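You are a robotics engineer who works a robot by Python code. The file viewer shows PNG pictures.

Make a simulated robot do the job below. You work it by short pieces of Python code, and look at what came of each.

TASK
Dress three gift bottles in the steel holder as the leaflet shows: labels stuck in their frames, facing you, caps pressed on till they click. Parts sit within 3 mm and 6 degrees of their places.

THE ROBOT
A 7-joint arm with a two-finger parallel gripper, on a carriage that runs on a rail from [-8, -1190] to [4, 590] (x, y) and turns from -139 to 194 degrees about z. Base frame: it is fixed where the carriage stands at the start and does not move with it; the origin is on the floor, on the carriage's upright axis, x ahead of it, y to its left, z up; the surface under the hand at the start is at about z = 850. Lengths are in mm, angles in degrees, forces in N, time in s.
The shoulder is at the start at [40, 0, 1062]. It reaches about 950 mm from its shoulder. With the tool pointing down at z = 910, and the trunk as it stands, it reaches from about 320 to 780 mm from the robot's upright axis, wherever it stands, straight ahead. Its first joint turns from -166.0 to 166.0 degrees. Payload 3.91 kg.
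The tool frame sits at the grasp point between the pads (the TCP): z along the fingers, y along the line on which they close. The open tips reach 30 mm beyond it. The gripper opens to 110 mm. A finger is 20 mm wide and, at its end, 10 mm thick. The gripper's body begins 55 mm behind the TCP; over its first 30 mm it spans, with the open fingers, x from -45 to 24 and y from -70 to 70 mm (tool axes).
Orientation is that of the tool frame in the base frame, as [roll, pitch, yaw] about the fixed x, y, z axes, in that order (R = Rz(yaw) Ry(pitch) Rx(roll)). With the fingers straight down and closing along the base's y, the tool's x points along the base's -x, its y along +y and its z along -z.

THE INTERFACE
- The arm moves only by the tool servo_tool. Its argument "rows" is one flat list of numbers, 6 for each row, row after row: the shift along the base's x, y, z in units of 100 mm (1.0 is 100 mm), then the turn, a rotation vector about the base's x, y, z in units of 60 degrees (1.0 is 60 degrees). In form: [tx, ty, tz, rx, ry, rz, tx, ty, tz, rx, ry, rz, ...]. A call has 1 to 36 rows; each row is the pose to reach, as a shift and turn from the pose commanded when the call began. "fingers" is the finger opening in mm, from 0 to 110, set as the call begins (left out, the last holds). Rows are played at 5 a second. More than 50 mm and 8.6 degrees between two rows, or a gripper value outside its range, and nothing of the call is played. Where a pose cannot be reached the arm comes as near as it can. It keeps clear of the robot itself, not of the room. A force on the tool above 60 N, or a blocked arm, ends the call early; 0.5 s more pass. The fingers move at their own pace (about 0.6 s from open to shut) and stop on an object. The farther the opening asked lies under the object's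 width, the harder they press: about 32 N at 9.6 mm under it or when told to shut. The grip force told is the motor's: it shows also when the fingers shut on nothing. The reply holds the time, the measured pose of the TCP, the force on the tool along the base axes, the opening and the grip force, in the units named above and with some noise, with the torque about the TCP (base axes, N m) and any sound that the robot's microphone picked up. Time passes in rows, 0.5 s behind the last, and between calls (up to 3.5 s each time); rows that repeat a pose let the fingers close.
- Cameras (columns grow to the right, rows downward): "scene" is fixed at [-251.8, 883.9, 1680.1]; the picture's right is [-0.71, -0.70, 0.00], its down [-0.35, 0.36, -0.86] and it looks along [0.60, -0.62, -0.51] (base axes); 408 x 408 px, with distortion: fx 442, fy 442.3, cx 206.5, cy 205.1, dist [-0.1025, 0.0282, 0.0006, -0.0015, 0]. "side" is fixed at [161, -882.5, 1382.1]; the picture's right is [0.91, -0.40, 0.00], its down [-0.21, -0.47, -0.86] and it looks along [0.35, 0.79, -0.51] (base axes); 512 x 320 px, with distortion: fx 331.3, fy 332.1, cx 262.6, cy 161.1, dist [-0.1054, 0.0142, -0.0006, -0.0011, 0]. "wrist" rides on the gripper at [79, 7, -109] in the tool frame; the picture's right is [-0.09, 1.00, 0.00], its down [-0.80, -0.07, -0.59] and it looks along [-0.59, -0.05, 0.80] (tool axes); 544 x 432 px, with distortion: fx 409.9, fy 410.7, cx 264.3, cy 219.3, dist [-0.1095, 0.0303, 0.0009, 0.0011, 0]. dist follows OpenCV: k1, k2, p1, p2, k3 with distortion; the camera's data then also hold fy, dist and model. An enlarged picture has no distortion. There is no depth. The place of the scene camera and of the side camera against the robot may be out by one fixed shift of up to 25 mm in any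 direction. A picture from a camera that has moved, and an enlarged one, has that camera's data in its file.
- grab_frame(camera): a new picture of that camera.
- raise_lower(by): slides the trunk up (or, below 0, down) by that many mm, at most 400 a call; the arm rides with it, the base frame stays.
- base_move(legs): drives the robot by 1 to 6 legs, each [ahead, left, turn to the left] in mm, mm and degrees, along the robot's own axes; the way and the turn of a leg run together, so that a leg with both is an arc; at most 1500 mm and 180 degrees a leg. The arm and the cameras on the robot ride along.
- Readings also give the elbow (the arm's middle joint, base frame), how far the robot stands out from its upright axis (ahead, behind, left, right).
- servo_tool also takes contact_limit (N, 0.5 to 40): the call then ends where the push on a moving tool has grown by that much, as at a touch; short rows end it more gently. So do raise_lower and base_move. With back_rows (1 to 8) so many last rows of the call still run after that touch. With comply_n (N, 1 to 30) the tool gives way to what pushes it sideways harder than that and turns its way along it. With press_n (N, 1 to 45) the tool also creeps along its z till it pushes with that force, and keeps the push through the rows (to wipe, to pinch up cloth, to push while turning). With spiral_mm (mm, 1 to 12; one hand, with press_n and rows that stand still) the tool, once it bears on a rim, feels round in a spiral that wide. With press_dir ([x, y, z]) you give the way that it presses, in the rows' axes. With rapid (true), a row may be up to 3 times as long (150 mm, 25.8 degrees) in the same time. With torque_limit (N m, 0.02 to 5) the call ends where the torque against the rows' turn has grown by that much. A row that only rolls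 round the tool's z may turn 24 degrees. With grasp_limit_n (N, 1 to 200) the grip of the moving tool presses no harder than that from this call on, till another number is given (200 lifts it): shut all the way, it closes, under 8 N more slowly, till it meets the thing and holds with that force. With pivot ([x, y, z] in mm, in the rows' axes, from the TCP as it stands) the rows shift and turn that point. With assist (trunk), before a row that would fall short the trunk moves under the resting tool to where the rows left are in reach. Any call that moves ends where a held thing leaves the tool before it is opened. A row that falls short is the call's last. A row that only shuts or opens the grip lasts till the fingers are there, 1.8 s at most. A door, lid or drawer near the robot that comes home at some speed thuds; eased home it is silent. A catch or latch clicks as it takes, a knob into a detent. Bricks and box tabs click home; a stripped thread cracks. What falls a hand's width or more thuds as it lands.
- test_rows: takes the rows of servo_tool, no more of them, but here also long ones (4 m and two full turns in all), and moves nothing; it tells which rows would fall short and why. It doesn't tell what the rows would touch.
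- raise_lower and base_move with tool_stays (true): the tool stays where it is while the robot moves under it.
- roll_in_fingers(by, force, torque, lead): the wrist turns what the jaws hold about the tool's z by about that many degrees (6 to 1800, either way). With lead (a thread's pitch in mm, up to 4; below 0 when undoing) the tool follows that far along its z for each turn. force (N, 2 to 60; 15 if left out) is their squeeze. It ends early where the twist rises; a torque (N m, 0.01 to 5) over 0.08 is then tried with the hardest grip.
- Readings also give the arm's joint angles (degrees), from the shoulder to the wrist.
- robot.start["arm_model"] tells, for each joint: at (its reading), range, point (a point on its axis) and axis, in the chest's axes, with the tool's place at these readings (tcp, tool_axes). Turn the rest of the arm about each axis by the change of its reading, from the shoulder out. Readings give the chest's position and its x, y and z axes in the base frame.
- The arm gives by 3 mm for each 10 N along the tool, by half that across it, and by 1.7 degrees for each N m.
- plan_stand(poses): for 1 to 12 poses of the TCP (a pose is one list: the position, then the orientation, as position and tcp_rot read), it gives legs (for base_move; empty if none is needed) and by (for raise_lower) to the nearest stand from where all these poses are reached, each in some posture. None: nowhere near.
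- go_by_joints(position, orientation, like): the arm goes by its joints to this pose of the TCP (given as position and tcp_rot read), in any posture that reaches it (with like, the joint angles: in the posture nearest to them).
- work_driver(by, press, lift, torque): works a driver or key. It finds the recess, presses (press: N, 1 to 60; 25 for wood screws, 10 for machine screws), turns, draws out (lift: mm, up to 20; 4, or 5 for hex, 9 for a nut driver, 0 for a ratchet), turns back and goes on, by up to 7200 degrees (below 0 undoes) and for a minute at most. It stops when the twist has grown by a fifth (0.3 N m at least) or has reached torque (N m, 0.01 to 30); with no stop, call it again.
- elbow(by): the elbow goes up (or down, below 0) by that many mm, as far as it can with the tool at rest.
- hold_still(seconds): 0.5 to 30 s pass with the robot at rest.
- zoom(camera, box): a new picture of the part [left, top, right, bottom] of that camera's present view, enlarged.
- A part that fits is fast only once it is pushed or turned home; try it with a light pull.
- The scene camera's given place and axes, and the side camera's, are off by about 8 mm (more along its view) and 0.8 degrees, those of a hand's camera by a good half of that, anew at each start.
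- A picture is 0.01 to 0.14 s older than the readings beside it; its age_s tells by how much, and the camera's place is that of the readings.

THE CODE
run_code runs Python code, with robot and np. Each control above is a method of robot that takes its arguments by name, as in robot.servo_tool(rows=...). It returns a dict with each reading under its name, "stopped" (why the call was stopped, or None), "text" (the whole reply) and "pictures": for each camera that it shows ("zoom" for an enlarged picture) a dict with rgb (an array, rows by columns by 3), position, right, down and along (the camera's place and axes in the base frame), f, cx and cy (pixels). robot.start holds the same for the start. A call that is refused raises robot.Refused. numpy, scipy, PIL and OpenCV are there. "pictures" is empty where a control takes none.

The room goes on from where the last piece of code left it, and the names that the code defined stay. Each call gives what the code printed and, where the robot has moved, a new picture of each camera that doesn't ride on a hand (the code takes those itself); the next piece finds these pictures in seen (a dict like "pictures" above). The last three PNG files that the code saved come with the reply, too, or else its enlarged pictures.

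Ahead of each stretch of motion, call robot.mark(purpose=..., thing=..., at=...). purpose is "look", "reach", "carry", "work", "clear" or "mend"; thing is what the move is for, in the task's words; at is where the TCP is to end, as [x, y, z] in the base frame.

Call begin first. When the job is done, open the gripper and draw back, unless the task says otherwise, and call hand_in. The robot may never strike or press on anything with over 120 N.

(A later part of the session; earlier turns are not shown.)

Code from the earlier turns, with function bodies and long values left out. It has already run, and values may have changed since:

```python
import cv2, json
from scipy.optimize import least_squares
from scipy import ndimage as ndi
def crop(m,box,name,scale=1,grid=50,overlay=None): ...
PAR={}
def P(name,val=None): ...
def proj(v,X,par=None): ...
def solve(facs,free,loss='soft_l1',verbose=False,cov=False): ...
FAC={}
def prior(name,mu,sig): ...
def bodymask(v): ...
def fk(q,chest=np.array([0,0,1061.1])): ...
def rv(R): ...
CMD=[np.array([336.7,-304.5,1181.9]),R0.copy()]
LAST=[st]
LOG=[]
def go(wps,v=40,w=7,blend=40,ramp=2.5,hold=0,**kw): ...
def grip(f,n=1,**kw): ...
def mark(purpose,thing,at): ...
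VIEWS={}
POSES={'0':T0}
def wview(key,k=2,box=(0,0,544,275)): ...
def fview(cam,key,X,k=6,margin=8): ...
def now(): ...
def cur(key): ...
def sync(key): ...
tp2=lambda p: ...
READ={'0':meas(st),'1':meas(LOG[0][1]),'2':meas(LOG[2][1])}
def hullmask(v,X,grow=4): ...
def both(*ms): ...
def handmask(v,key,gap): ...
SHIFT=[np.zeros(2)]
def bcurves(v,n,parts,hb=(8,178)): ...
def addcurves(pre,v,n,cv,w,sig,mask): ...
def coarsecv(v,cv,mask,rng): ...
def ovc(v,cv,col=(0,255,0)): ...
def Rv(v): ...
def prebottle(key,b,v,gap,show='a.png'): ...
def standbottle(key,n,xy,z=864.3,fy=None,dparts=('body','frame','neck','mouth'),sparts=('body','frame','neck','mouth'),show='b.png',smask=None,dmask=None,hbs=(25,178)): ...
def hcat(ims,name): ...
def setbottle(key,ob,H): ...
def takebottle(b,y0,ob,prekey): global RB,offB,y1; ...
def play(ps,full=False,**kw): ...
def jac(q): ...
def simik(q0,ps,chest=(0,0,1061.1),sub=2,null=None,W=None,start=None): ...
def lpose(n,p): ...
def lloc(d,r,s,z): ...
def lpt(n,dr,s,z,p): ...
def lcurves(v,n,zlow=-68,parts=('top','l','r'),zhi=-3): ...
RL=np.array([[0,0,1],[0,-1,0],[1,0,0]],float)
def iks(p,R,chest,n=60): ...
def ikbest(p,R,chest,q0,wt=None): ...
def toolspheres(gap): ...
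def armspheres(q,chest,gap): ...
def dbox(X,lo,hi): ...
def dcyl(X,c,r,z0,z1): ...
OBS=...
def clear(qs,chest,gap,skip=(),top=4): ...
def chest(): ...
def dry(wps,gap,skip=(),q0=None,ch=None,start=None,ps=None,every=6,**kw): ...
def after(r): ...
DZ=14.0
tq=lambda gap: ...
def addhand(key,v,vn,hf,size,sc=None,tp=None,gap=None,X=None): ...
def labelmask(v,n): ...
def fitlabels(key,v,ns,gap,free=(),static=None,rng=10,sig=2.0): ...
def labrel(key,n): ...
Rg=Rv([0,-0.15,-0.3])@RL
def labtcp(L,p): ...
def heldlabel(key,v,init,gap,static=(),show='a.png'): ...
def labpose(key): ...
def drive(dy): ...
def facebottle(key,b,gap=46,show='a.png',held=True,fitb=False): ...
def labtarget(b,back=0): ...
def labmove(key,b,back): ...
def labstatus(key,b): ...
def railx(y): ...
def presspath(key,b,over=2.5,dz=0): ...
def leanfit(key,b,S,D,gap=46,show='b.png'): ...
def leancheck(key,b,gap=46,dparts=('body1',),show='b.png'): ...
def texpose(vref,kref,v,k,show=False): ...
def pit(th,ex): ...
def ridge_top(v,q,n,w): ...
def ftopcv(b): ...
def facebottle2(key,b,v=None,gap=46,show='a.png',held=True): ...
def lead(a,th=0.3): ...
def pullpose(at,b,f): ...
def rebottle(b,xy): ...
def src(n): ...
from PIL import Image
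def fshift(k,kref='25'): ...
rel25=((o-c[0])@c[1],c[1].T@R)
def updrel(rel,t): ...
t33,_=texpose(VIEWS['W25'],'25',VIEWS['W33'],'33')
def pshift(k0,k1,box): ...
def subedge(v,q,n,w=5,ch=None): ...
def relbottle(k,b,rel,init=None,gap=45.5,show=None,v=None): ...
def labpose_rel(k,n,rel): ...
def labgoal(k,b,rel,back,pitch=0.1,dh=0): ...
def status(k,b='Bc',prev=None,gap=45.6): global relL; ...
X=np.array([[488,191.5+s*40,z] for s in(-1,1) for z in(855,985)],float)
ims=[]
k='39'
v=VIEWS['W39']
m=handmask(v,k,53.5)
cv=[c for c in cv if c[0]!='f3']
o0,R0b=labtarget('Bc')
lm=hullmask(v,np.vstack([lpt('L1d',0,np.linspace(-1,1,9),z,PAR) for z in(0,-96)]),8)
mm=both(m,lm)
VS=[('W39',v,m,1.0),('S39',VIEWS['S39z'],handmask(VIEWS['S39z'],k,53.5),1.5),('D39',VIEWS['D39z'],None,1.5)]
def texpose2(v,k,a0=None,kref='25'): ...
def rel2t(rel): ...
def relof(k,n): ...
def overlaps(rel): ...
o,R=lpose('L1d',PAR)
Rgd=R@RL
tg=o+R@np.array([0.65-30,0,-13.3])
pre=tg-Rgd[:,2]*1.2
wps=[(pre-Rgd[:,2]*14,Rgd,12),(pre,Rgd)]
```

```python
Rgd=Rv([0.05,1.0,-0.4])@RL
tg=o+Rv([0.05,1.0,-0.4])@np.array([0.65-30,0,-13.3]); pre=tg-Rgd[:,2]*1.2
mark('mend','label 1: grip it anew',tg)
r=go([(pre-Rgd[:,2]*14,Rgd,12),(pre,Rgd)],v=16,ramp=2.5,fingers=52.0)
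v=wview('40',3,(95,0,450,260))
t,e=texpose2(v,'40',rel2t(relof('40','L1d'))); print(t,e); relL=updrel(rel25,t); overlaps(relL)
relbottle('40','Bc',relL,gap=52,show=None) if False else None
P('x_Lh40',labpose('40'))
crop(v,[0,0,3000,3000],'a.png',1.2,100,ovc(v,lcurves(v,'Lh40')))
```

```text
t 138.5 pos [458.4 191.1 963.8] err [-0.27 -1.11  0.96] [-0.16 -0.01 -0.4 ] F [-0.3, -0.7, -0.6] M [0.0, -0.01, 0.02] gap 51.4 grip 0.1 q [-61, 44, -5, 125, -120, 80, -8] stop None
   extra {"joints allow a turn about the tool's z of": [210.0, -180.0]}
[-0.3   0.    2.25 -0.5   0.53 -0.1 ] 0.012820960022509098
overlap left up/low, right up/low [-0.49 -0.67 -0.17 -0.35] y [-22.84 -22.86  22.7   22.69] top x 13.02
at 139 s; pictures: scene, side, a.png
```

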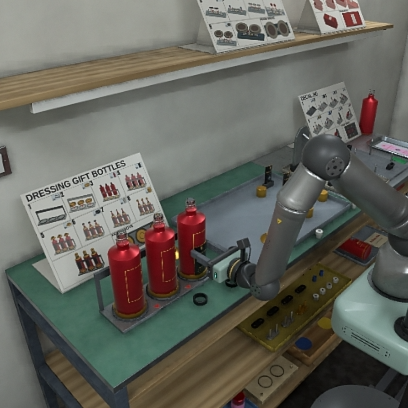

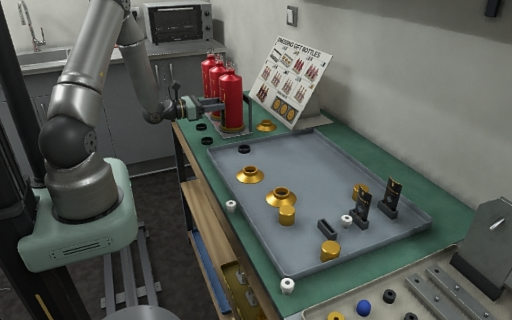

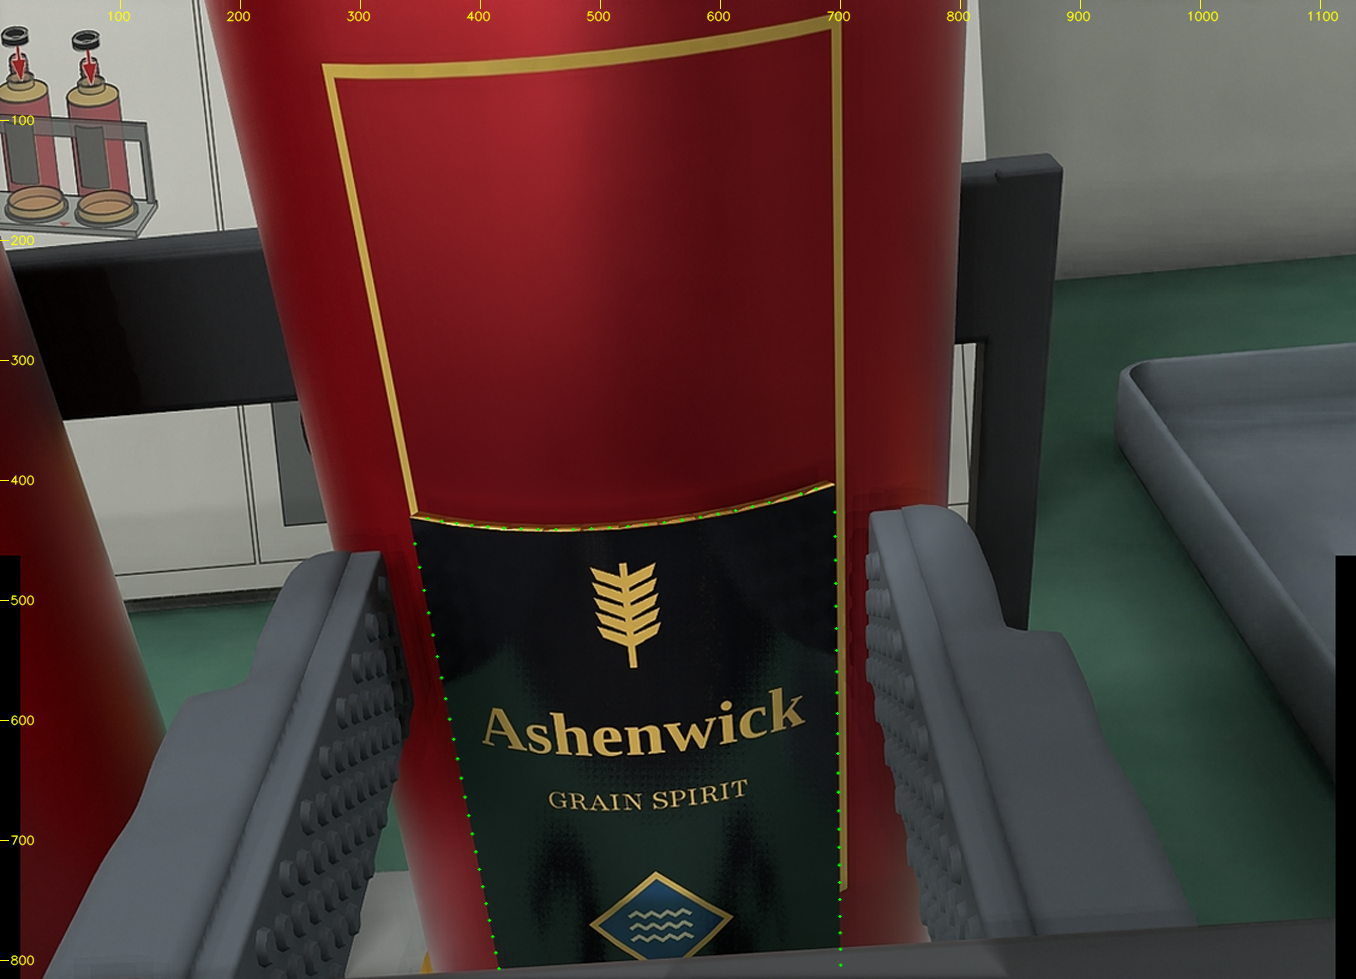

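```python
def trim(rel,ov=0.6,lr=0.15,DZ_=None):
    """hand command that puts the tips 'ov' over the label's edges, square to it"""
    d=PAR['dL']; X=np.vstack([lloc(d,d[0],np.array([s*1.]),z) for s in(1,-1) for z in(-3.3,-23.3)])@rel[1].T+rel[0]; o=30-X[:,2]
    ax=np.degrees(((o[0]+o[1])-(o[2]+o[3]))/2-lr)/45.54; ay=np.degrees((o[0]+o[2]-o[1]-o[3])/2/20); az=rel2t(rel)[5]+0.1
    w=np.array([ax,ay,az]); sh=np.array([0 if DZ_ is None else rel[0][0]-DZ_,X[:,1].mean()+0.08,ov-o.mean()])
    Q=Rv(w); tip=np.array([0,0,30.]); print('trim (tool axes)',sh,w)
    # predicted
    p=tip+sh-Q@tip; overlaps(((rel[0]-p)@Q,Q.T@rel[1]))
    return CMD[0]+CMD[1]@p,CMD[1]@Q
g=trim(relL,0.65); print(g[0]-CMD[0],rv(g[1]@CMD[1].T))
```

```text
trim (tool axes) [0.   0.   1.07] [-0.59  0.53  0.  ]
overlap left up/low, right up/low [0.73 0.73 0.58 0.58] y [-22.84 -22.85  22.71  22.69] top x 13.03
[ 1.07  0.3  -0.3 ] [-0.01 -0.53 -0.59]
at 139 s; pictures: none, as the robot has not moved
```

```python
def line(g,fs):
    p0,R0_=CMD[0].copy(),CMD[1].copy(); w=rv(g[1]@R0_.T); return [(p0+(g[0]-p0)*f,Rv(w*f)@R0_) for f in fs]
r=play(line(g,(0.5,1)))
v=wview('41',3,(95,0,450,260))
t,e=texpose2(v,'41',[-.3,0,1.2,0,0,-.1]); print(t,e); relL=updrel(rel25,t); overlaps(relL)
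crop(v,[0,0,3000,3000],'a.png',1.0,100)
```

```text
t 139.2 pos [459.4 192.8 963.9] err [-0.34  0.29  1.36] [ 0.25  0.17 -0.21] F [0.1, 0.2, 0.5] M [0.0, -0.02, 0.02] gap 51.4 grip 0.1 q [-61, 44, -5, 125, -120, 81, -8] stop None
   extra {"joints allow a turn about the tool's z of": [210.0, -180.0]}
[-0.38  0.72  1.3   0.04  0.17 -0.48] 0.012142794206738472
overlap left up/low, right up/low [0.62 0.56 0.51 0.45] y [-22.19 -22.07  23.36  23.47] top x 12.94
at 139 s; pictures: scene, side, a.png
```

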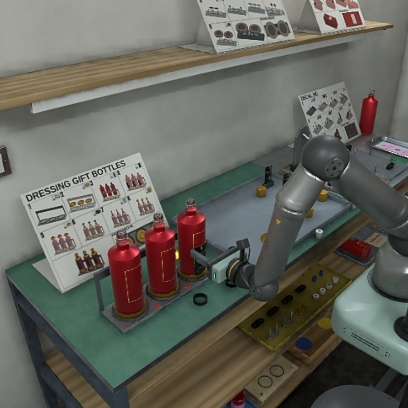

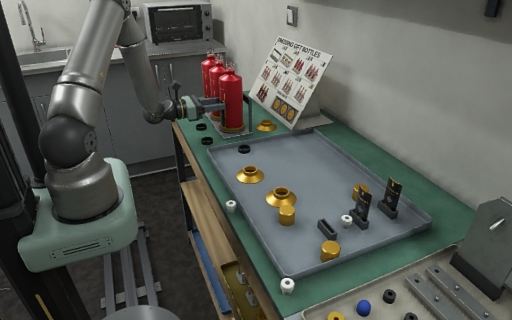

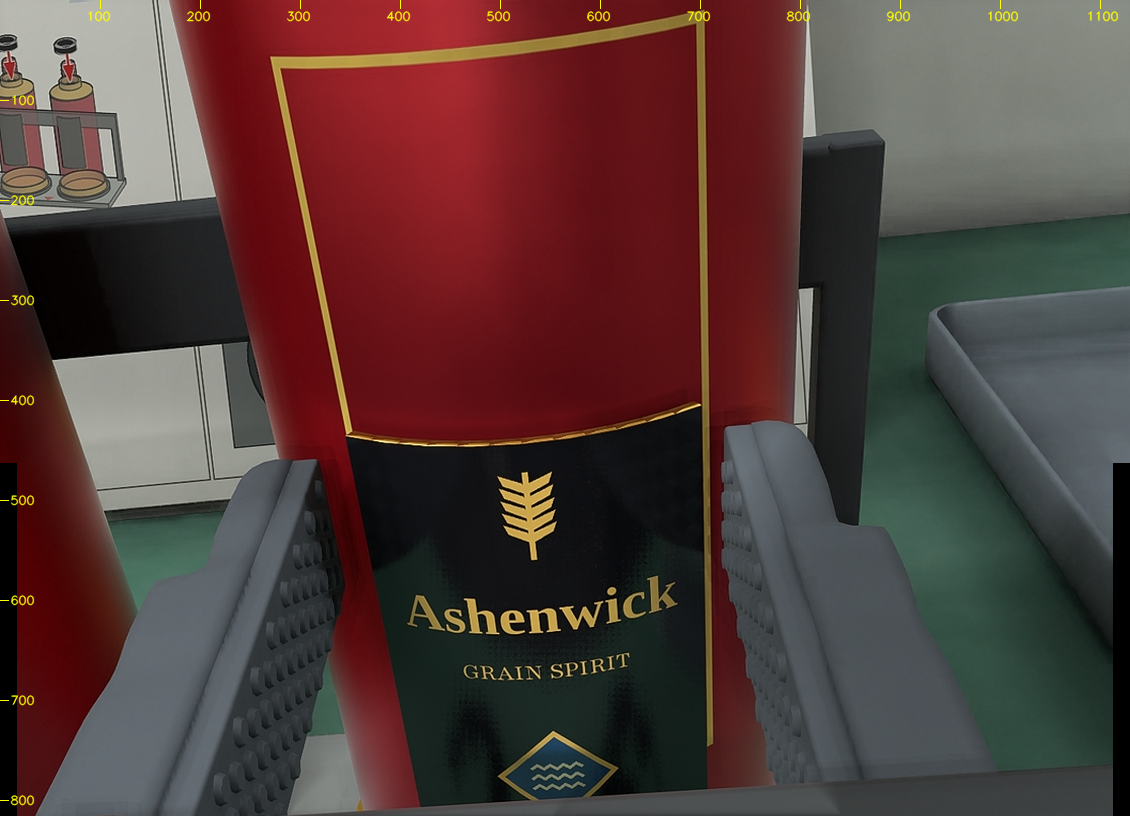

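```python
g=(CMD[0]+[0.15,-0.7,0],CMD[1].copy())
r=play(line(g,(1,)))
v=wview('42',3,(95,0,450,260))
t,e=texpose2(v,'42',[-.3,0,1.2,0,0,-.1]); print(t,e); relL=updrel(rel25,t); overlaps(relL)
```

```text
t 139.6 pos [460.5 192.5 963.9] err [0.61 0.69 1.36] [ 0.26  0.27 -0.01] F [0.0, -0.3, -0.3] M [-0.04, 0.01, 0.02] gap 51.4 grip 0.0 q [-61, 44, -5, 125, -120, 81, -8] stop None
   extra {"joints allow a turn about the tool's z of": [210.0, -180.0]}
[-0.49 -0.16  0.74  0.01  0.17 -0.45] 0.013213911093771458
overlap left up/low, right up/low [1.17 1.11 1.08 1.02] y [-23.06 -22.95  22.49  22.59] top x 12.83
at 140 s; pictures: scene, side, 608_zoom.png, 609_zoom.png, 610_zoom.png
```

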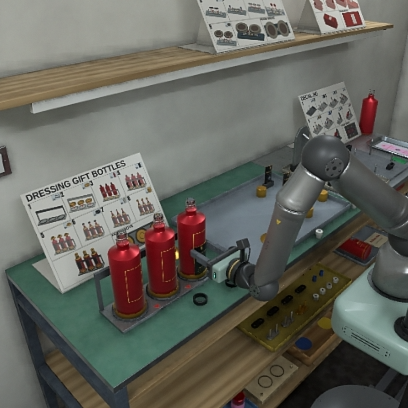

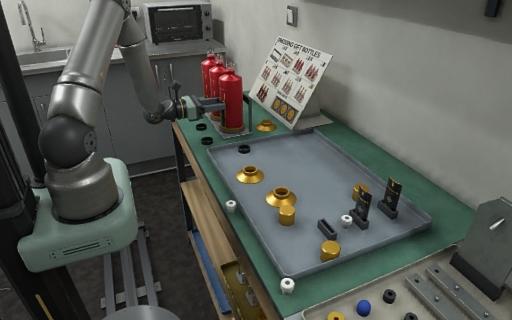

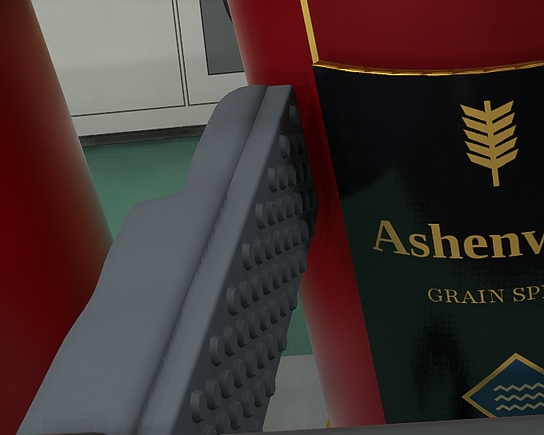

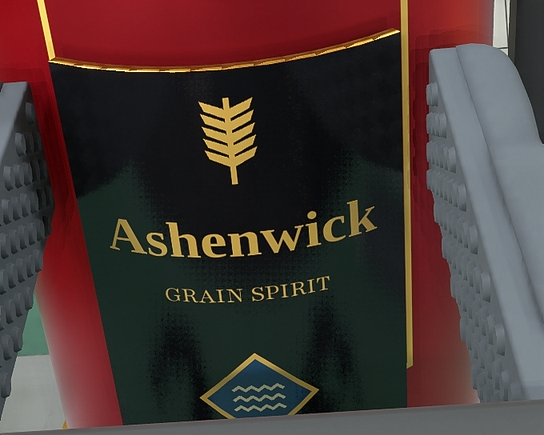

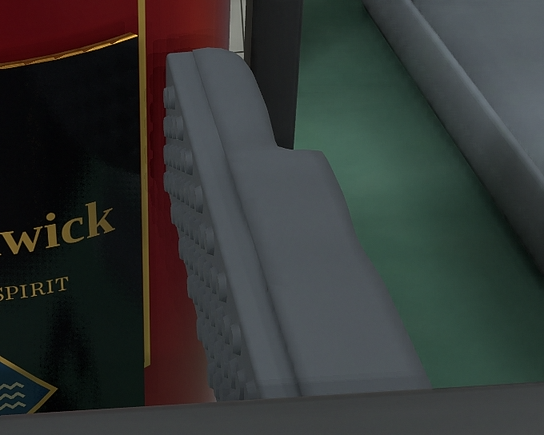

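```python
def look(k,a0=(-.3,0,1.2,0,0,-.1),show='a.png'):
    global relL
    v=wview(k,3,(95,0,450,260)); t,e=texpose2(v,k,a0); print(k,'in fingers',t,round(e,4)); relL=updrel(rel25,t); o=overlaps(relL)
    if show: crop(v,[200,300,850,816],show,1.0,0)
    return t,o
g=(CMD[0]+[-0.45,0.05,0],CMD[1].copy())
r=play(line(g,(1,)))
look('43')
```

```text
t 139.9 pos [460.5 192.5 963.9] err [1.06 0.64 1.36] [ 0.26  0.27 -0.01] F [0.6, 0.2, 0.2] M [0.03, 0.01, 0.01] gap 51.4 grip 0.0 q [-61, 44, -5, 125, -120, 81, -8] stop None
   extra {"joints allow a turn about the tool's z of": [210.0, -180.0]}
43 in fingers [-0.51 -0.22  0.7   0.01  0.18 -0.45] 0.0117
overlap left up/low, right up/low [1.21 1.15 1.12 1.05] y [-23.12 -23.02  22.42  22.53] top x 12.81
at 140 s; pictures: scene, side, a.png
```

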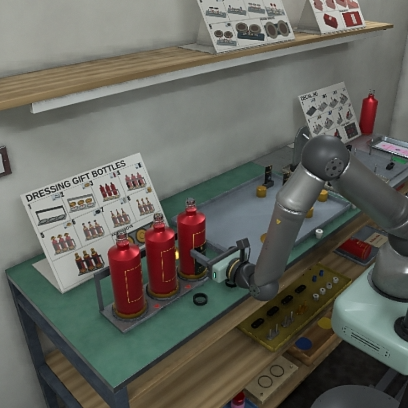

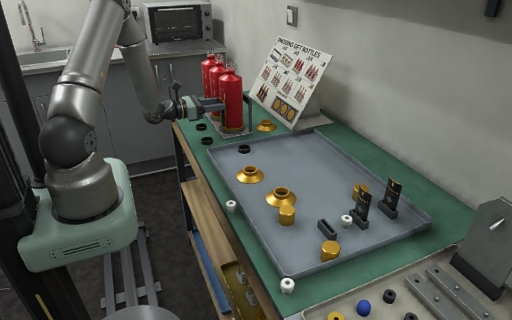

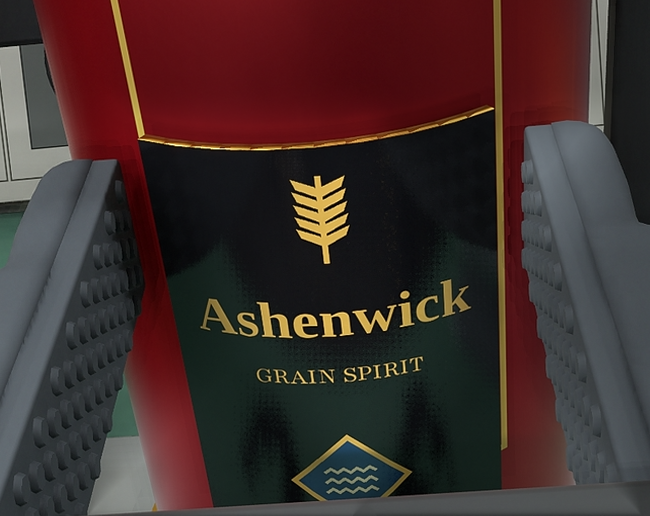

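```python
g=(CMD[0]+[-0.45,0.05,0],CMD[1].copy())
r=play(line(g,(1,)))
look('44')
```

```text
t 140.3 pos [459.5 193.3 964.4] err [0.51 1.39 1.86] [ 0.24  0.28 -0.21] F [0.4, 0.2, -0.1] M [-0.01, -0.02, 0.0] gap 51.4 grip 0.0 q [-61, 44, -5, 125, -120, 81, -8] stop None
   extra {"joints allow a turn about the tool's z of": [210.0, -180.0]}
44 in fingers [-0.45 -0.28  2.25 -0.    0.18 -0.44] 0.0122
overlap left up/low, right up/low [-0.34 -0.4  -0.42 -0.48] y [-23.18 -23.08  22.36  22.46] top x 12.87
at 140 s; pictures: scene, side, a.png
```

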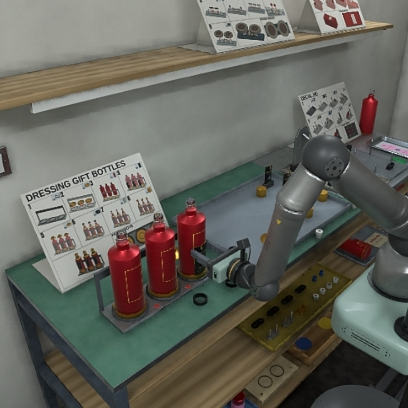

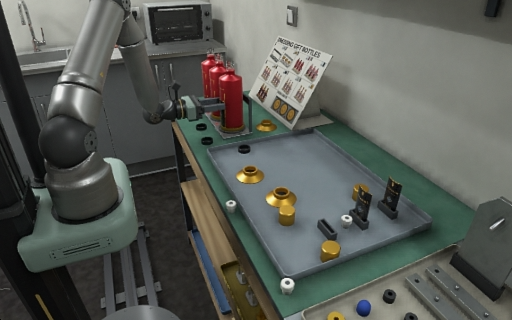

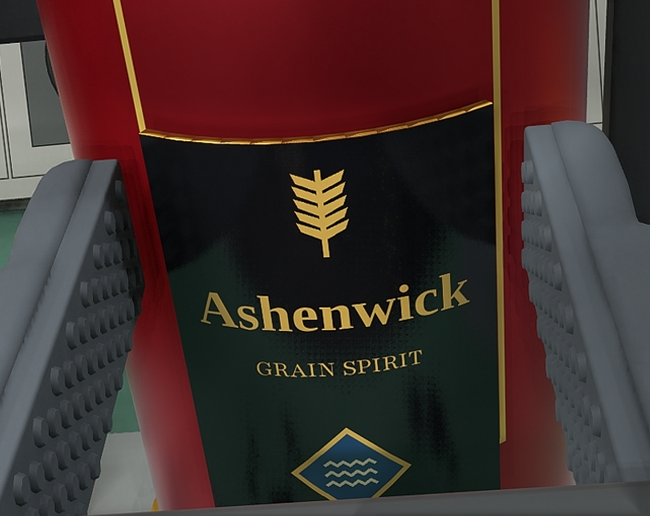

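```python
def bgshift(k0,k1,box):
    a=VIEWS['W'+k0]['rgb'].astype(np.float32); b=VIEWS['W'+k1]['rgb'].astype(np.float32)
    l,t,r,bb=box; f=lambda im:cv2.GaussianBlur(im.mean(2),(0,0),1.5)
    A=f(a)[t:bb,l:r]; B_=f(b); yy,xx=np.mgrid[t:bb,l:r]
    def res(s): g=ndi.map_coordinates(B_,[yy+s[1],xx+s[0]],order=1); return ((g-g.mean())/g.std()-(A-A.mean())/A.std()).ravel()
    best=min(([dx,dy] for dx in range(-12,13,3) for dy in range(-15,16,3)),key=lambda s:np.sum(res(s)**2))
    s=least_squares(res,np.array(best,float),jac=lambda a:np.stack([(res(a+np.eye(2)[i]*.2)-res(a-np.eye(2)[i]*.2))/.4 for i in range(2)],1)); return np.round(s.x,2).tolist()
BG={'leaflet':(30,90,190,330),'railend':(820,350,900,430),'tray':(900,400,1000,470),'frame':(660,370,720,402),'shoulder':(760,40,815,130)}
for a,b in [('34','35'),('35','36'),('36','37'),('37','38')]:
    print(a,b,{n:bgshift(a,b,bx) for n,bx in BG.items()})
v=VIEWS['W36']
for n,X in {'leaflet':[760,300,1040],'railend':[568,128,987],'tray':[785,50,874]}.items():
    X=np.array([X],float); print(n,proj(v,X)[0],[np.round((proj(v,X-d)-proj(v,X))[0],2).tolist() for d in np.eye(3)])
for c,r in LOG[-12:]:
    print(r['time_s'],'cmd',c[0],'pos',r['position'],r['joint angles'])
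```

```text
34 35 {'leaflet': [2.05, 4.12], 'railend': [9.25, 9.05], 'tray': [5.13, 4.94], 'frame': [12.01, 15.39], 'shoulder': [8.68, 9.13]}
35 36 {'leaflet': [-0.95, -1.15], 'railend': [-0.24, -0.32], 'tray': [0.03, -0.67], 'frame': [-2.72, 0.15], 'shoulder': [-0.58, -0.4]}
36 37 {'leaflet': [0.08, 0.11], 'railend': [0.03, 0.14], 'tray': [0.02, 0.11], 'frame': [-0.01, -0.0], 'shoulder': [0.11, 0.41]}
37 38 {'leaflet': [0.85, 1.61], 'railend': [-0.42, -0.23], 'tray': [0.06, 0.57], 'frame': [0.04, 0.12], 'shoulder': [-0.27, -0.0]}
leaflet [156.67  15.36] [[-0.82, 0.47], [3.29, -0.34], [0.9, 3.78]]
railend [870.52 378.57] [[1.19, 1.99], [5.29, -0.46], [-0.36, 5.0]]
tray [927.67 427.85] [[0.69, 1.07], [2.63, -0.22], [-0.25, 2.42]]
127.3 cmd [ 457.93  192.15 1004.58] pos [457.0, 192.6, 1004.3] [-61.6, 37.8, -5.1, 126.6, -119.9, 79.6, -11.9]
129.4 cmd [ 460.99  192.87 1005.1 ] pos [461.0, 193.0, 1004.8] [-61.5, 37.8, -5.2, 126.2, -120.1, 79.3, -12.2]
130.9 cmd [ 461.59  192.52 1004.9 ] pos [461.4, 192.6, 1004.7] [-61.4, 37.8, -5.2, 126.3, -120.2, 79.2, -12.2]
132.6 cmd [ 461.04  192.52 1004.9 ] pos [461.4, 192.5, 1004.7] [-61.4, 37.8, -5.2, 126.3, -120.2, 79.2, -12.1]
134.3 cmd [ 460.49  192.52 1004.9 ] pos [459.8, 192.4, 1005.6] [-61.4, 37.8, -5.2, 126.4, -120.3, 79.3, -11.9]
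134.9 cmd [ 460.49  192.52 1004.9 ] pos [459.7, 192.5, 1005.6] [-61.5, 37.9, -5.2, 126.1, -119.6, 79.4, -12.3]
136.3 cmd [ 425.   192.5 1004.9] pos [425.7, 191.7, 1004.5] [-64.1, 36.5, -3.3, 130.0, -117.3, 82.2, -11.0]
138.5 cmd [458.67 192.21 962.84] pos [458.4, 191.1, 963.8] [-61.1, 43.5, -4.6, 125.3, -120.5, 80.4, -8.2]
139.2 cmd [459.74 192.51 962.54] pos [459.4, 192.8, 963.9] [-61.2, 43.8, -4.6, 124.7, -119.8, 80.8, -8.1]
139.6 cmd [459.89 191.81 962.54] pos [460.5, 192.5, 963.9] [-61.1, 43.8, -4.7, 124.8, -120.0, 80.7, -8.1]
139.9 cmd [459.44 191.86 962.54] pos [460.5, 192.5, 963.9] [-61.1, 43.8, -4.7, 124.8, -120.0, 80.7, -8.1]
140.3 cmd [458.99 191.91 962.54] pos [459.5, 193.3, 964.4] [-61.2, 43.7, -4.6, 124.9, -119.9, 80.9, -8.1]
at 140 s; pictures: none, as the robot has not moved
```

```python
g=(CMD[0]+[0.8,0.1,0],CMD[1].copy())
r=play(line(g,(1,)))
look('45')
```

```text
t 140.8 pos [460.2 192.7 963.6] err [0.41 0.69 1.06] [ 0.27  0.27 -0.21] F [-0.1, -0.6, -0.9] M [0.03, 0.01, 0.03] gap 51.4 grip 0.0 q [-61, 44, -5, 125, -120, 81, -8] stop None
   extra {"joints allow a turn about the tool's z of": [210.0, -180.0]}
45 in fingers [-0.52 -0.23  0.69  0.    0.17 -0.47] 0.0123
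overlap left up/low, right up/low [1.21 1.15 1.13 1.07] y [-23.14 -23.03  22.41  22.52] top x 12.8
at 141 s; pictures: scene, side, a.png
```

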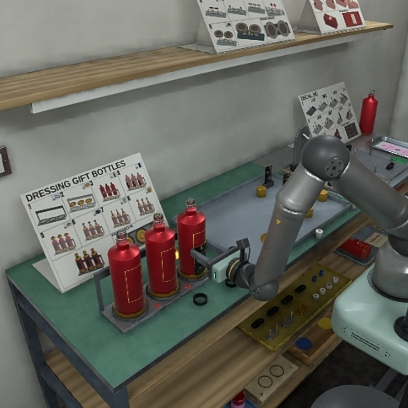

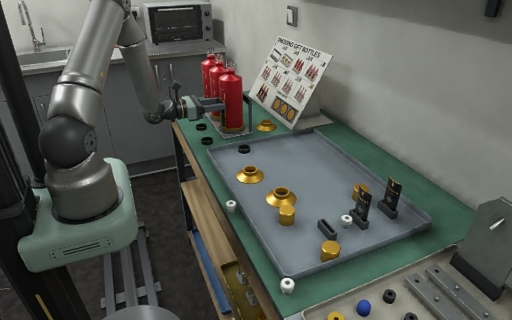

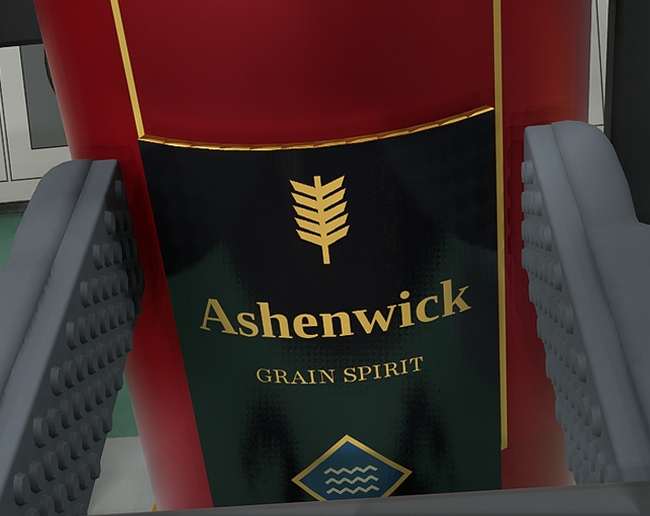

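```python
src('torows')
print(LAST[0]['text'])
for k in ['40','41','42','43','44','45']:
    print(k,'camera-derived',POSES[k][0],rv(POSES[k][1]@RL.T),'read',READ[k][0],rv(READ[k][1]@RL.T))
for k in ['34','35','36','37','38']:
    print(k,'camera-derived',POSES[k][0],rv(POSES[k][1]@RL.T),'read',READ[k][0],rv(READ[k][1]@RL.T))
for i in range(3): print(now()[0])
for c,r in LOG[-6:]:
    q=np.array(r['joint angles']); print(r['time_s'],q,fk(q,np.array(r['chest position'],float))[0],r['chest position'],r['elbow'])
```

```text
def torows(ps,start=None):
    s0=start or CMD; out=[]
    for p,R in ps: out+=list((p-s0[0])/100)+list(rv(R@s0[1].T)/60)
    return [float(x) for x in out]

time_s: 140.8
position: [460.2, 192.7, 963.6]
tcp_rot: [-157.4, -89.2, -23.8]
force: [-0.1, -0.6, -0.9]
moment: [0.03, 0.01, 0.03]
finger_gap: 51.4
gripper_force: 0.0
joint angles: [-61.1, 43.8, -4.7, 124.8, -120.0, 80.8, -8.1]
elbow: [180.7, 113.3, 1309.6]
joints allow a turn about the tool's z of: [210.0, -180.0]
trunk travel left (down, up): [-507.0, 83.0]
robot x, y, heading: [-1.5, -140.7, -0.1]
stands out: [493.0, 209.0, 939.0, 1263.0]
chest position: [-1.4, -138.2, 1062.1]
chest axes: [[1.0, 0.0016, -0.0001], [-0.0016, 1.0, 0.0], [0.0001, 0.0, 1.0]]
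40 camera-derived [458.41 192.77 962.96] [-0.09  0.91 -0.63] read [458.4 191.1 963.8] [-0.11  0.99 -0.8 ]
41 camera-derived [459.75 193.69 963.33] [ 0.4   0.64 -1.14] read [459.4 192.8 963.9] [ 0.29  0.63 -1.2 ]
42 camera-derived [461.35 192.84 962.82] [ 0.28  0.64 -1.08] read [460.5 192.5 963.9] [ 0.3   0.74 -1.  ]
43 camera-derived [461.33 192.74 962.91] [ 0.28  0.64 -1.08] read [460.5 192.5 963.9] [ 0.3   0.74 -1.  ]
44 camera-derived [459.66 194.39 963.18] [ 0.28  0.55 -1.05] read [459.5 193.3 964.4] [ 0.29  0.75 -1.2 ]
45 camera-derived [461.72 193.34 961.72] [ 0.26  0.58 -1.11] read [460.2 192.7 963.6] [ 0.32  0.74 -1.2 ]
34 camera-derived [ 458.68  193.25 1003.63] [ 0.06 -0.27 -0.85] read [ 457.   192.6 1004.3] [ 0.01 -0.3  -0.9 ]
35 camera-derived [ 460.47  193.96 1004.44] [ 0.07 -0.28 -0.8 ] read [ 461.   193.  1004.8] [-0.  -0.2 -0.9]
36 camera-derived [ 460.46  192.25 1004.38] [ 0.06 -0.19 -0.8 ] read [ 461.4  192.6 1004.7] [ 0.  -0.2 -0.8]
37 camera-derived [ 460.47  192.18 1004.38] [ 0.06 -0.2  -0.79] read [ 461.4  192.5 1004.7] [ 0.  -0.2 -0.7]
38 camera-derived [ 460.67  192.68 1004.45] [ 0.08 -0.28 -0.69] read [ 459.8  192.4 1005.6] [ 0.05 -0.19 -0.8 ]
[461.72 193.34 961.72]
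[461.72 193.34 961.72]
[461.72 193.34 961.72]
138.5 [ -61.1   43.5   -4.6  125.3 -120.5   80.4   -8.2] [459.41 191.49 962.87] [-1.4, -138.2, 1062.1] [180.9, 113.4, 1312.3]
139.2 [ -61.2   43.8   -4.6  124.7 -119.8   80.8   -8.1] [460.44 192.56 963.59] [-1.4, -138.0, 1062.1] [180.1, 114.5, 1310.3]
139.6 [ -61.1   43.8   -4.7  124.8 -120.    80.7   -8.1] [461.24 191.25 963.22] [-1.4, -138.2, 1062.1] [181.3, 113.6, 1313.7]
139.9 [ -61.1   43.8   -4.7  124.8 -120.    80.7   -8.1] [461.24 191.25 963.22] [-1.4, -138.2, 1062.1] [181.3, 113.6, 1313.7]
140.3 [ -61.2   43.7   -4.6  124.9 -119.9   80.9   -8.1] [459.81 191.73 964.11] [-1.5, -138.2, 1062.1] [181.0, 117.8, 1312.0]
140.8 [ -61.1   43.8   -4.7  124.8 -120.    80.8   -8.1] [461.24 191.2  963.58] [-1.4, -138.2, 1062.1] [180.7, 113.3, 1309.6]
at 141 s; pictures: none, as the robot has not moved
```

```python
gp=np.array([459.7,192.1,962.54]); gR=CMD[1].copy()
r=play([(gp-[d,0,0],gR) for d in (1.6,1.6,1.1,0.7,0.4,0.2,0.07,0)])
look('46')
```

```text
t 142.4 pos [460.3 192.7 963.7] err [0.6  0.6  1.16] [ 0.27  0.27 -0.21] F [0.2, 0.0, 0.7] M [-0.01, -0.03, 0.01] gap 51.4 grip 0.1 q [-61, 44, -5, 125, -120, 81, -8] stop None
   extra {"joints allow a turn about the tool's z of": [210.0, -180.0]}
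46 in fingers [-0.6  -0.26  0.6   0.01  0.17 -0.47] 0.0127
overlap left up/low, right up/low [1.31 1.25 1.22 1.16] y [-23.16 -23.05  22.38  22.49] top x 12.71
at 142 s; pictures: scene, side, a.png
```

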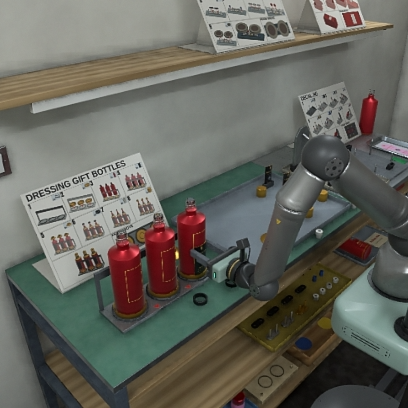

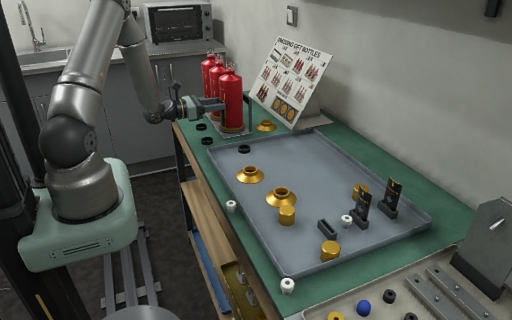

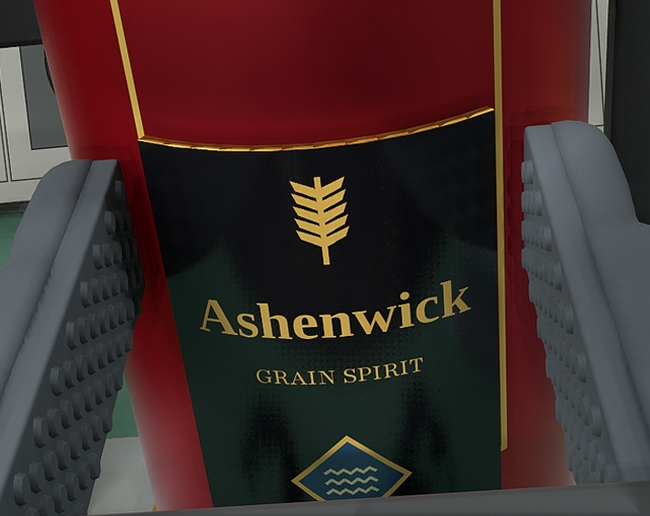

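```python
g=(CMD[0]+[-0.3,0.2,-2.0],CMD[1].copy())
r=play(line(g,(0.5,1,1)))
look('47',(1.4,0,1.0,0,0.17,-.45))
```

```text
t 143.1 pos [459.5 192.5 962.2] err [0.1  0.2  1.66] [ 0.22  0.18 -0.11] F [-0.3, 0.3, 0.0] M [-0.01, 0.02, 0.01] gap 51.4 grip 0.1 q [-61, 44, -5, 125, -120, 81, -8] stop None
   extra {"joints allow a turn about the tool's z of": [210.0, -180.0]}
47 in fingers [ 1.04 -0.03  1.8  -0.    0.16 -0.45] 0.0125
overlap left up/low, right up/low [ 0.1   0.04  0.02 -0.04] y [-22.93 -22.82  22.62  22.72] top x 14.36
at 143 s; pictures: scene, side, a.png
```

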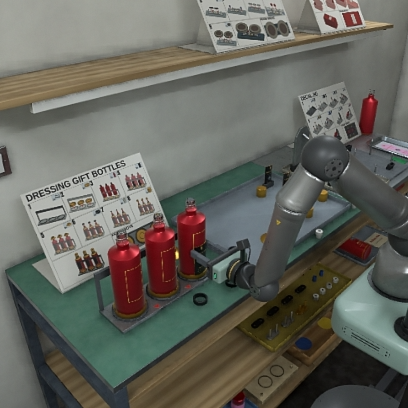

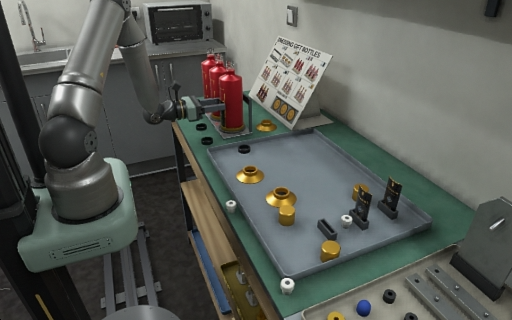

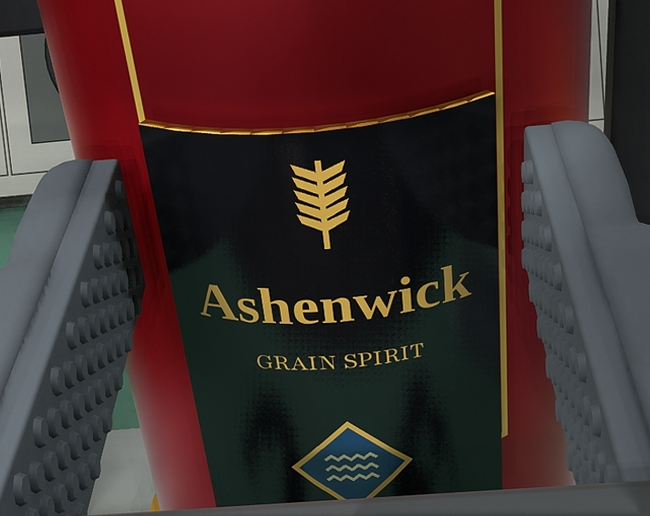

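```python
gp=np.array([459.12,192.3,960.54]); gR=CMD[1].copy()
r=play([(gp-[d,0,0],gR) for d in (1.6,1.1,0.7,0.4,0.2,0.07,0)])
look('48',(1.1,0,1.2,0,0.17,-.45))
```

```text
t 144.6 pos [459.  192.4 961.1] err [-0.12  0.1   0.56] [ 0.22  0.18 -0.11] F [0.0, -0.8, -0.4] M [-0.01, -0.03, 0.0] gap 51.4 grip 0.1 q [-61, 44, -5, 125, -120, 81, -8] stop None
   extra {"joints allow a turn about the tool's z of": [210.0, -180.0]}
48 in fingers [ 2.05 -0.05  1.92  0.01  0.17 -0.45] 0.0124
overlap left up/low, right up/low [-0.01 -0.07 -0.1  -0.16] y [-22.95 -22.84  22.6   22.7 ] top x 15.37
at 145 s; pictures: scene, side, a.png
```

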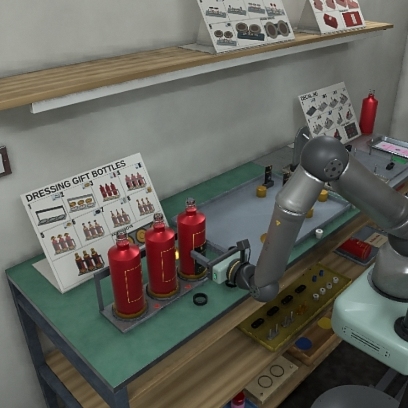

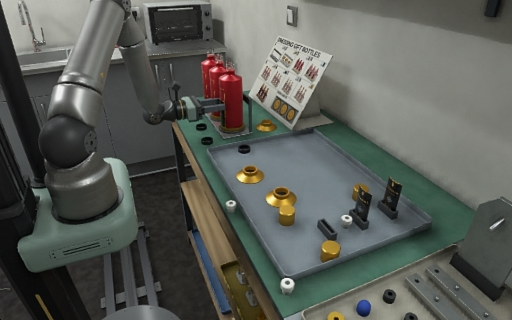

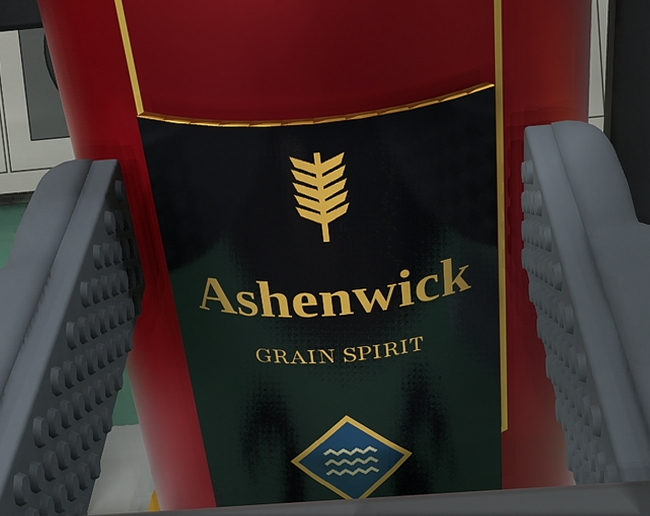

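```python
g=(CMD[0]+[0.42,0.0,0.7],CMD[1].copy())
r=play(line(g,(1,)))
look('49',(1.4,0,1.2,0,0.17,-.45))
```

```text
t 145.1 pos [459.  193.5 961.8] err [-0.54  1.2   0.56] [ 0.27  0.27 -0.11] F [-0.2, -0.4, 0.1] M [-0.02, 0.03, 0.0] gap 51.4 grip 0.1 q [-61, 44, -5, 125, -120, 81, -8] stop None
   extra {"joints allow a turn about the tool's z of": [210.0, -180.0]}
49 in fingers [ 0.93 -0.01  1.93  0.    0.15 -0.47] 0.0124
overlap left up/low, right up/low [-0.03 -0.08 -0.11 -0.17] y [-22.92 -22.81  22.63  22.74] top x 14.25
at 145 s; pictures: scene, side, a.png
```

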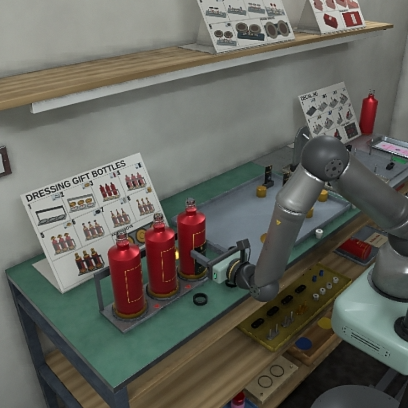

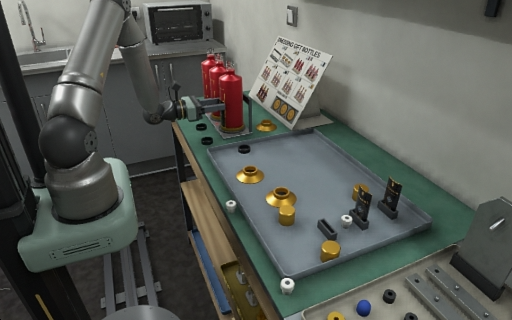

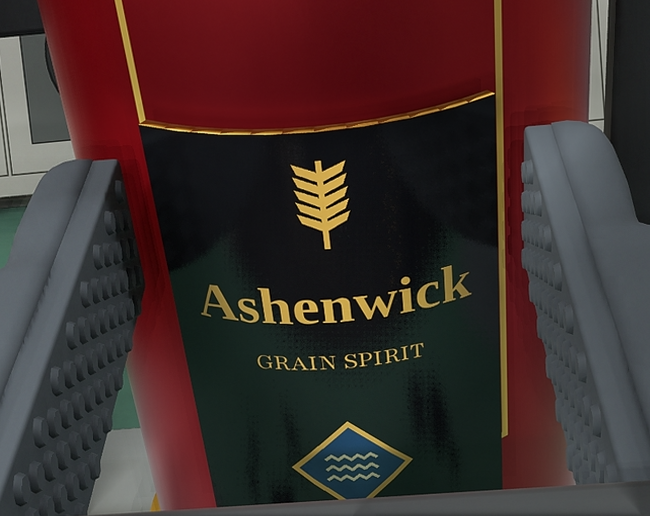

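```python
t=np.array([0.93,0,1.9,0,.15,-.45])
for i in range(4):
    g=(np.array([459.6,192.25,CMD[0][2]-3.0]),CMD[1].copy())
    r=play(line(g,(1,)))
    kk='50%d'%i
    t,o=look(kk,[t[0]+3,0,1.3,0,.17,-.45])
    if 0.42<o.min() and o.max()<0.9 and abs(t[1])<0.35: break
print(kk)
```

```text
t 145.7 pos [459.2 192.7 960.1] err [-0.4   0.45  1.86] [ 0.22  0.18 -0.21] F [0.6, -0.3, -0.2] M [0.02, 0.03, -0.04] gap 51.4 grip 0.1 q [-61, 44, -5, 125, -120, 81, -8] stop None
   extra {"joints allow a turn about the tool's z of": [210.0, -180.0]}
500 in fingers [ 4.29 -0.32  2.01  0.03  0.15 -0.45] 0.0118
overlap left up/low, right up/low [-0.1  -0.15 -0.2  -0.26] y [-23.22 -23.11  22.33  22.43] top x 17.61
t 146.3 pos [458.6 192.2 957. ] err [-1.   -0.05  1.76] [ 0.23  0.18 -0.21] F [1.1, 0.0, 0.6] M [0.01, 0.01, 0.03] gap 51.4 grip 0.0 q [-61, 45, -5, 125, -120, 81, -7] stop None
   extra {"joints allow a turn about the tool's z of": [210.0, -180.0]}
501 in fingers [ 7.04 -0.32  1.95  0.04  0.14 -0.46] 0.0119
overlap left up/low, right up/low [-0.04 -0.09 -0.15 -0.2 ] y [-23.22 -23.11  22.32  22.43] top x 20.36
t 146.7 pos [461.2 191.5 952.9] err [ 1.6  -0.75  0.66] [ 0.21  0.08 -0.31] F [-0.2, 0.1, 0.2] M [0.04, 0.02, -0.02] gap 51.4 grip 0.0 q [-61, 45, -5, 124, -120, 81, -7] stop None
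   extra {"joints allow a turn about the tool's z of": [210.0, -180.0]}
502 in fingers [10.03 -0.99  1.04  0.03  0.12 -0.48] 0.0128
overlap left up/low, right up/low [0.87 0.82 0.76 0.72] y [-23.89 -23.78  21.65  21.76] top x 23.35
t 147.2 pos [460.4 193.6 950.8] err [0.8  1.35 1.56] [ 0.2   0.08 -0.11] F [0.4, 0.9, -0.1] M [-0.04, -0.01, -0.03] gap 51.4 grip 0.0 q [-61, 46, -4, 124, -120, 82, -7] stop None
   extra {"joints allow a turn about the tool's z of": [210.0, -180.0]}
503 in fingers [13.02  0.58  1.09  0.04  0.08 -0.46] 0.0133
overlap left up/low, right up/low [0.82 0.79 0.7  0.67] y [-22.33 -22.22  23.22  23.33] top x 26.34
503
at 147 s; pictures: scene, side, a.png
```

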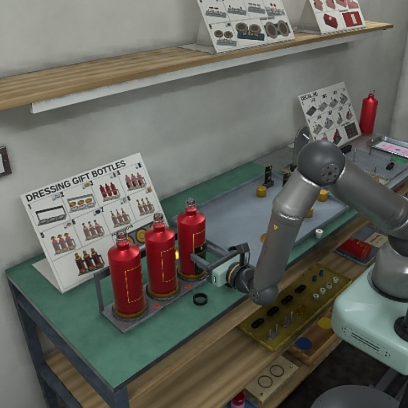

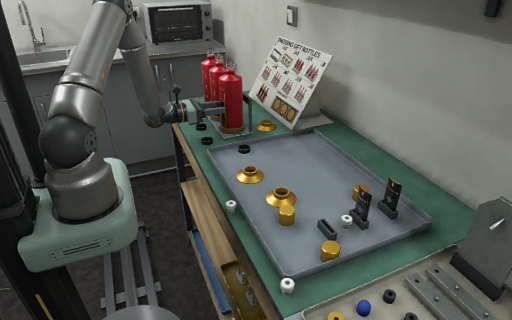

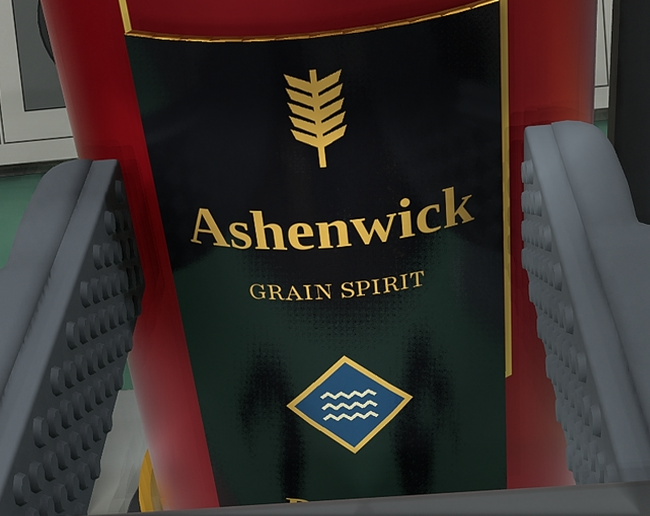

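```python
r=grip(42,2,grasp_limit_n=5)
def overlaps(rel):
    d=PAR['dL']; zt=rel[0][0]; X=np.vstack([lloc(d,d[0],np.array([s*1.]),z) for s in(1,-1) for z in(10-zt,-10-zt)])@rel[1].T+rel[0]
    print('overlap left up/low, right up/low',np.round(30-X[:,2],2),'y',np.round(X[:,1],2),'top x',round(rel[0][0],2)); return 30-X[:,2]
t,o=look('51',[13,0,1.1,0,.1,-.1])
```

```text
t 148.6 pos [460.4 193.4 950.9] err [0.8  1.15 1.66] [ 0.16 -0.01 -0.31] F [-0.7, 0.4, 0.8] M [0.01, 0.01, 0.01] gap 45.6 grip 6.2 q [-61, 46, -4, 124, -120, 82, -7] stop None
   extra {'mean force': [0.2, -0.07, -0.01], "joints allow a turn about the tool's z of": [210.0, -180.0]}
51 in fingers [12.97 -0.01  0.99  0.02  0.15 -0.26] 0.0133
overlap left up/low, right up/low [0.88 0.82 0.78 0.73] y [-22.86 -22.82  22.69  22.73] top x 26.29
at 149 s; pictures: scene, side, a.png
```

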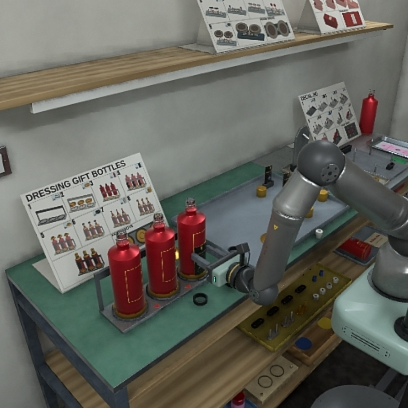

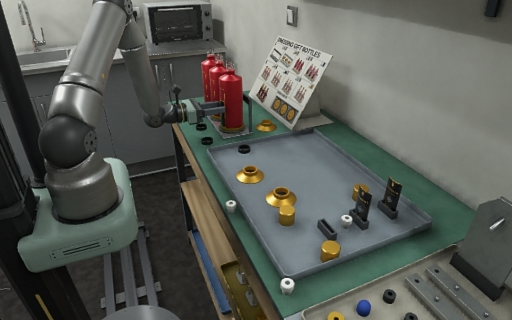

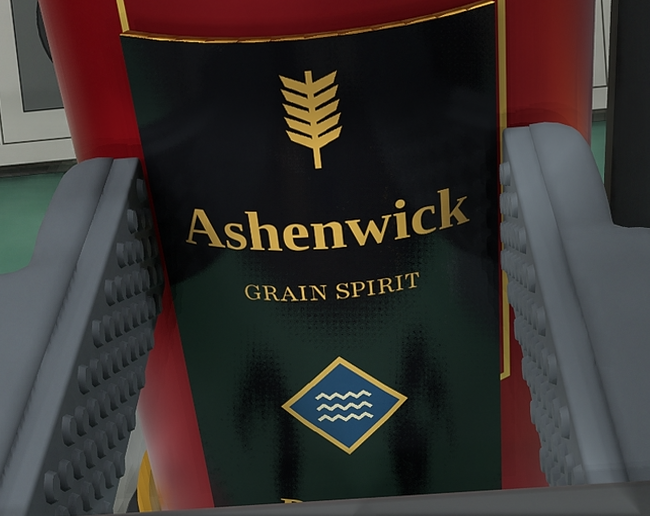

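```python
P('x_Lh51',labpose('51')); 
p0=CMD[0].copy(); gR=Rv([-0.1,-0.25,0])@CMD[1]
tgt=p0+[-2.8,-0.35,42.0]
mark('mend','label 1: back up to its frame',tgt)
r=go([(p0+[-5,-0.3,8],gR,4),(tgt+[-2.2,0,-4],gR,4),(tgt,gR)],v=10,ramp=2.5)
REFK='51'; relREF=relL
def status(k,b='Bc',prev=None,gap=45.6,box=(320,255,725,345)):
    global relL
    v=wview(k,3,(95,0,450,260))
    t,e=texpose2(v,k,rel2t(relL)); print('in fingers',t,round(float(e),4)); relL=updrel(rel25,t); overlaps(relL)
    relbottle(k,b,relL,gap=gap,show='b.png')
    ims=[]
    for kk in ([prev] if prev else [])+[k]:
        im=crop(VIEWS['W'+kk],box,None,4.4,0); cv2.putText(im,kk,(800,380),0,1,(255,255,255),2); ims.append(im)
    Image.fromarray(np.vstack(ims)).save('a.png')
status('52')
```

```text
t 150.5 pos [456.3 193.3 992.7] err [-0.5   1.4   1.46] [ 0.01 -0.12 -0.11] F [0.0, 0.2, 0.5] M [-0.02, 0.04, -0.04] gap 45.6 grip 6.3 q [-62, 39, -5, 126, -119, 80, -11] stop None
   extra {"joints allow a turn about the tool's z of": [210.0, -170.0]}
in fingers [12.98 -0.01  0.99  0.02  0.16 -0.26] 0.0126
overlap left up/low, right up/low [0.89 0.83 0.79 0.73] y [-22.86 -22.82  22.69  22.73] top x 26.3
52 tips up/low [2.61 2.27 2.66 2.29] label top [1.82 2.09 1.7 ] bottom [1.92 2.03 1.5 ] top h 153.27 rel rot [-0.17 -0.04 -0.99]
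at 150 s; pictures: scene, side, b.png, a.png
```

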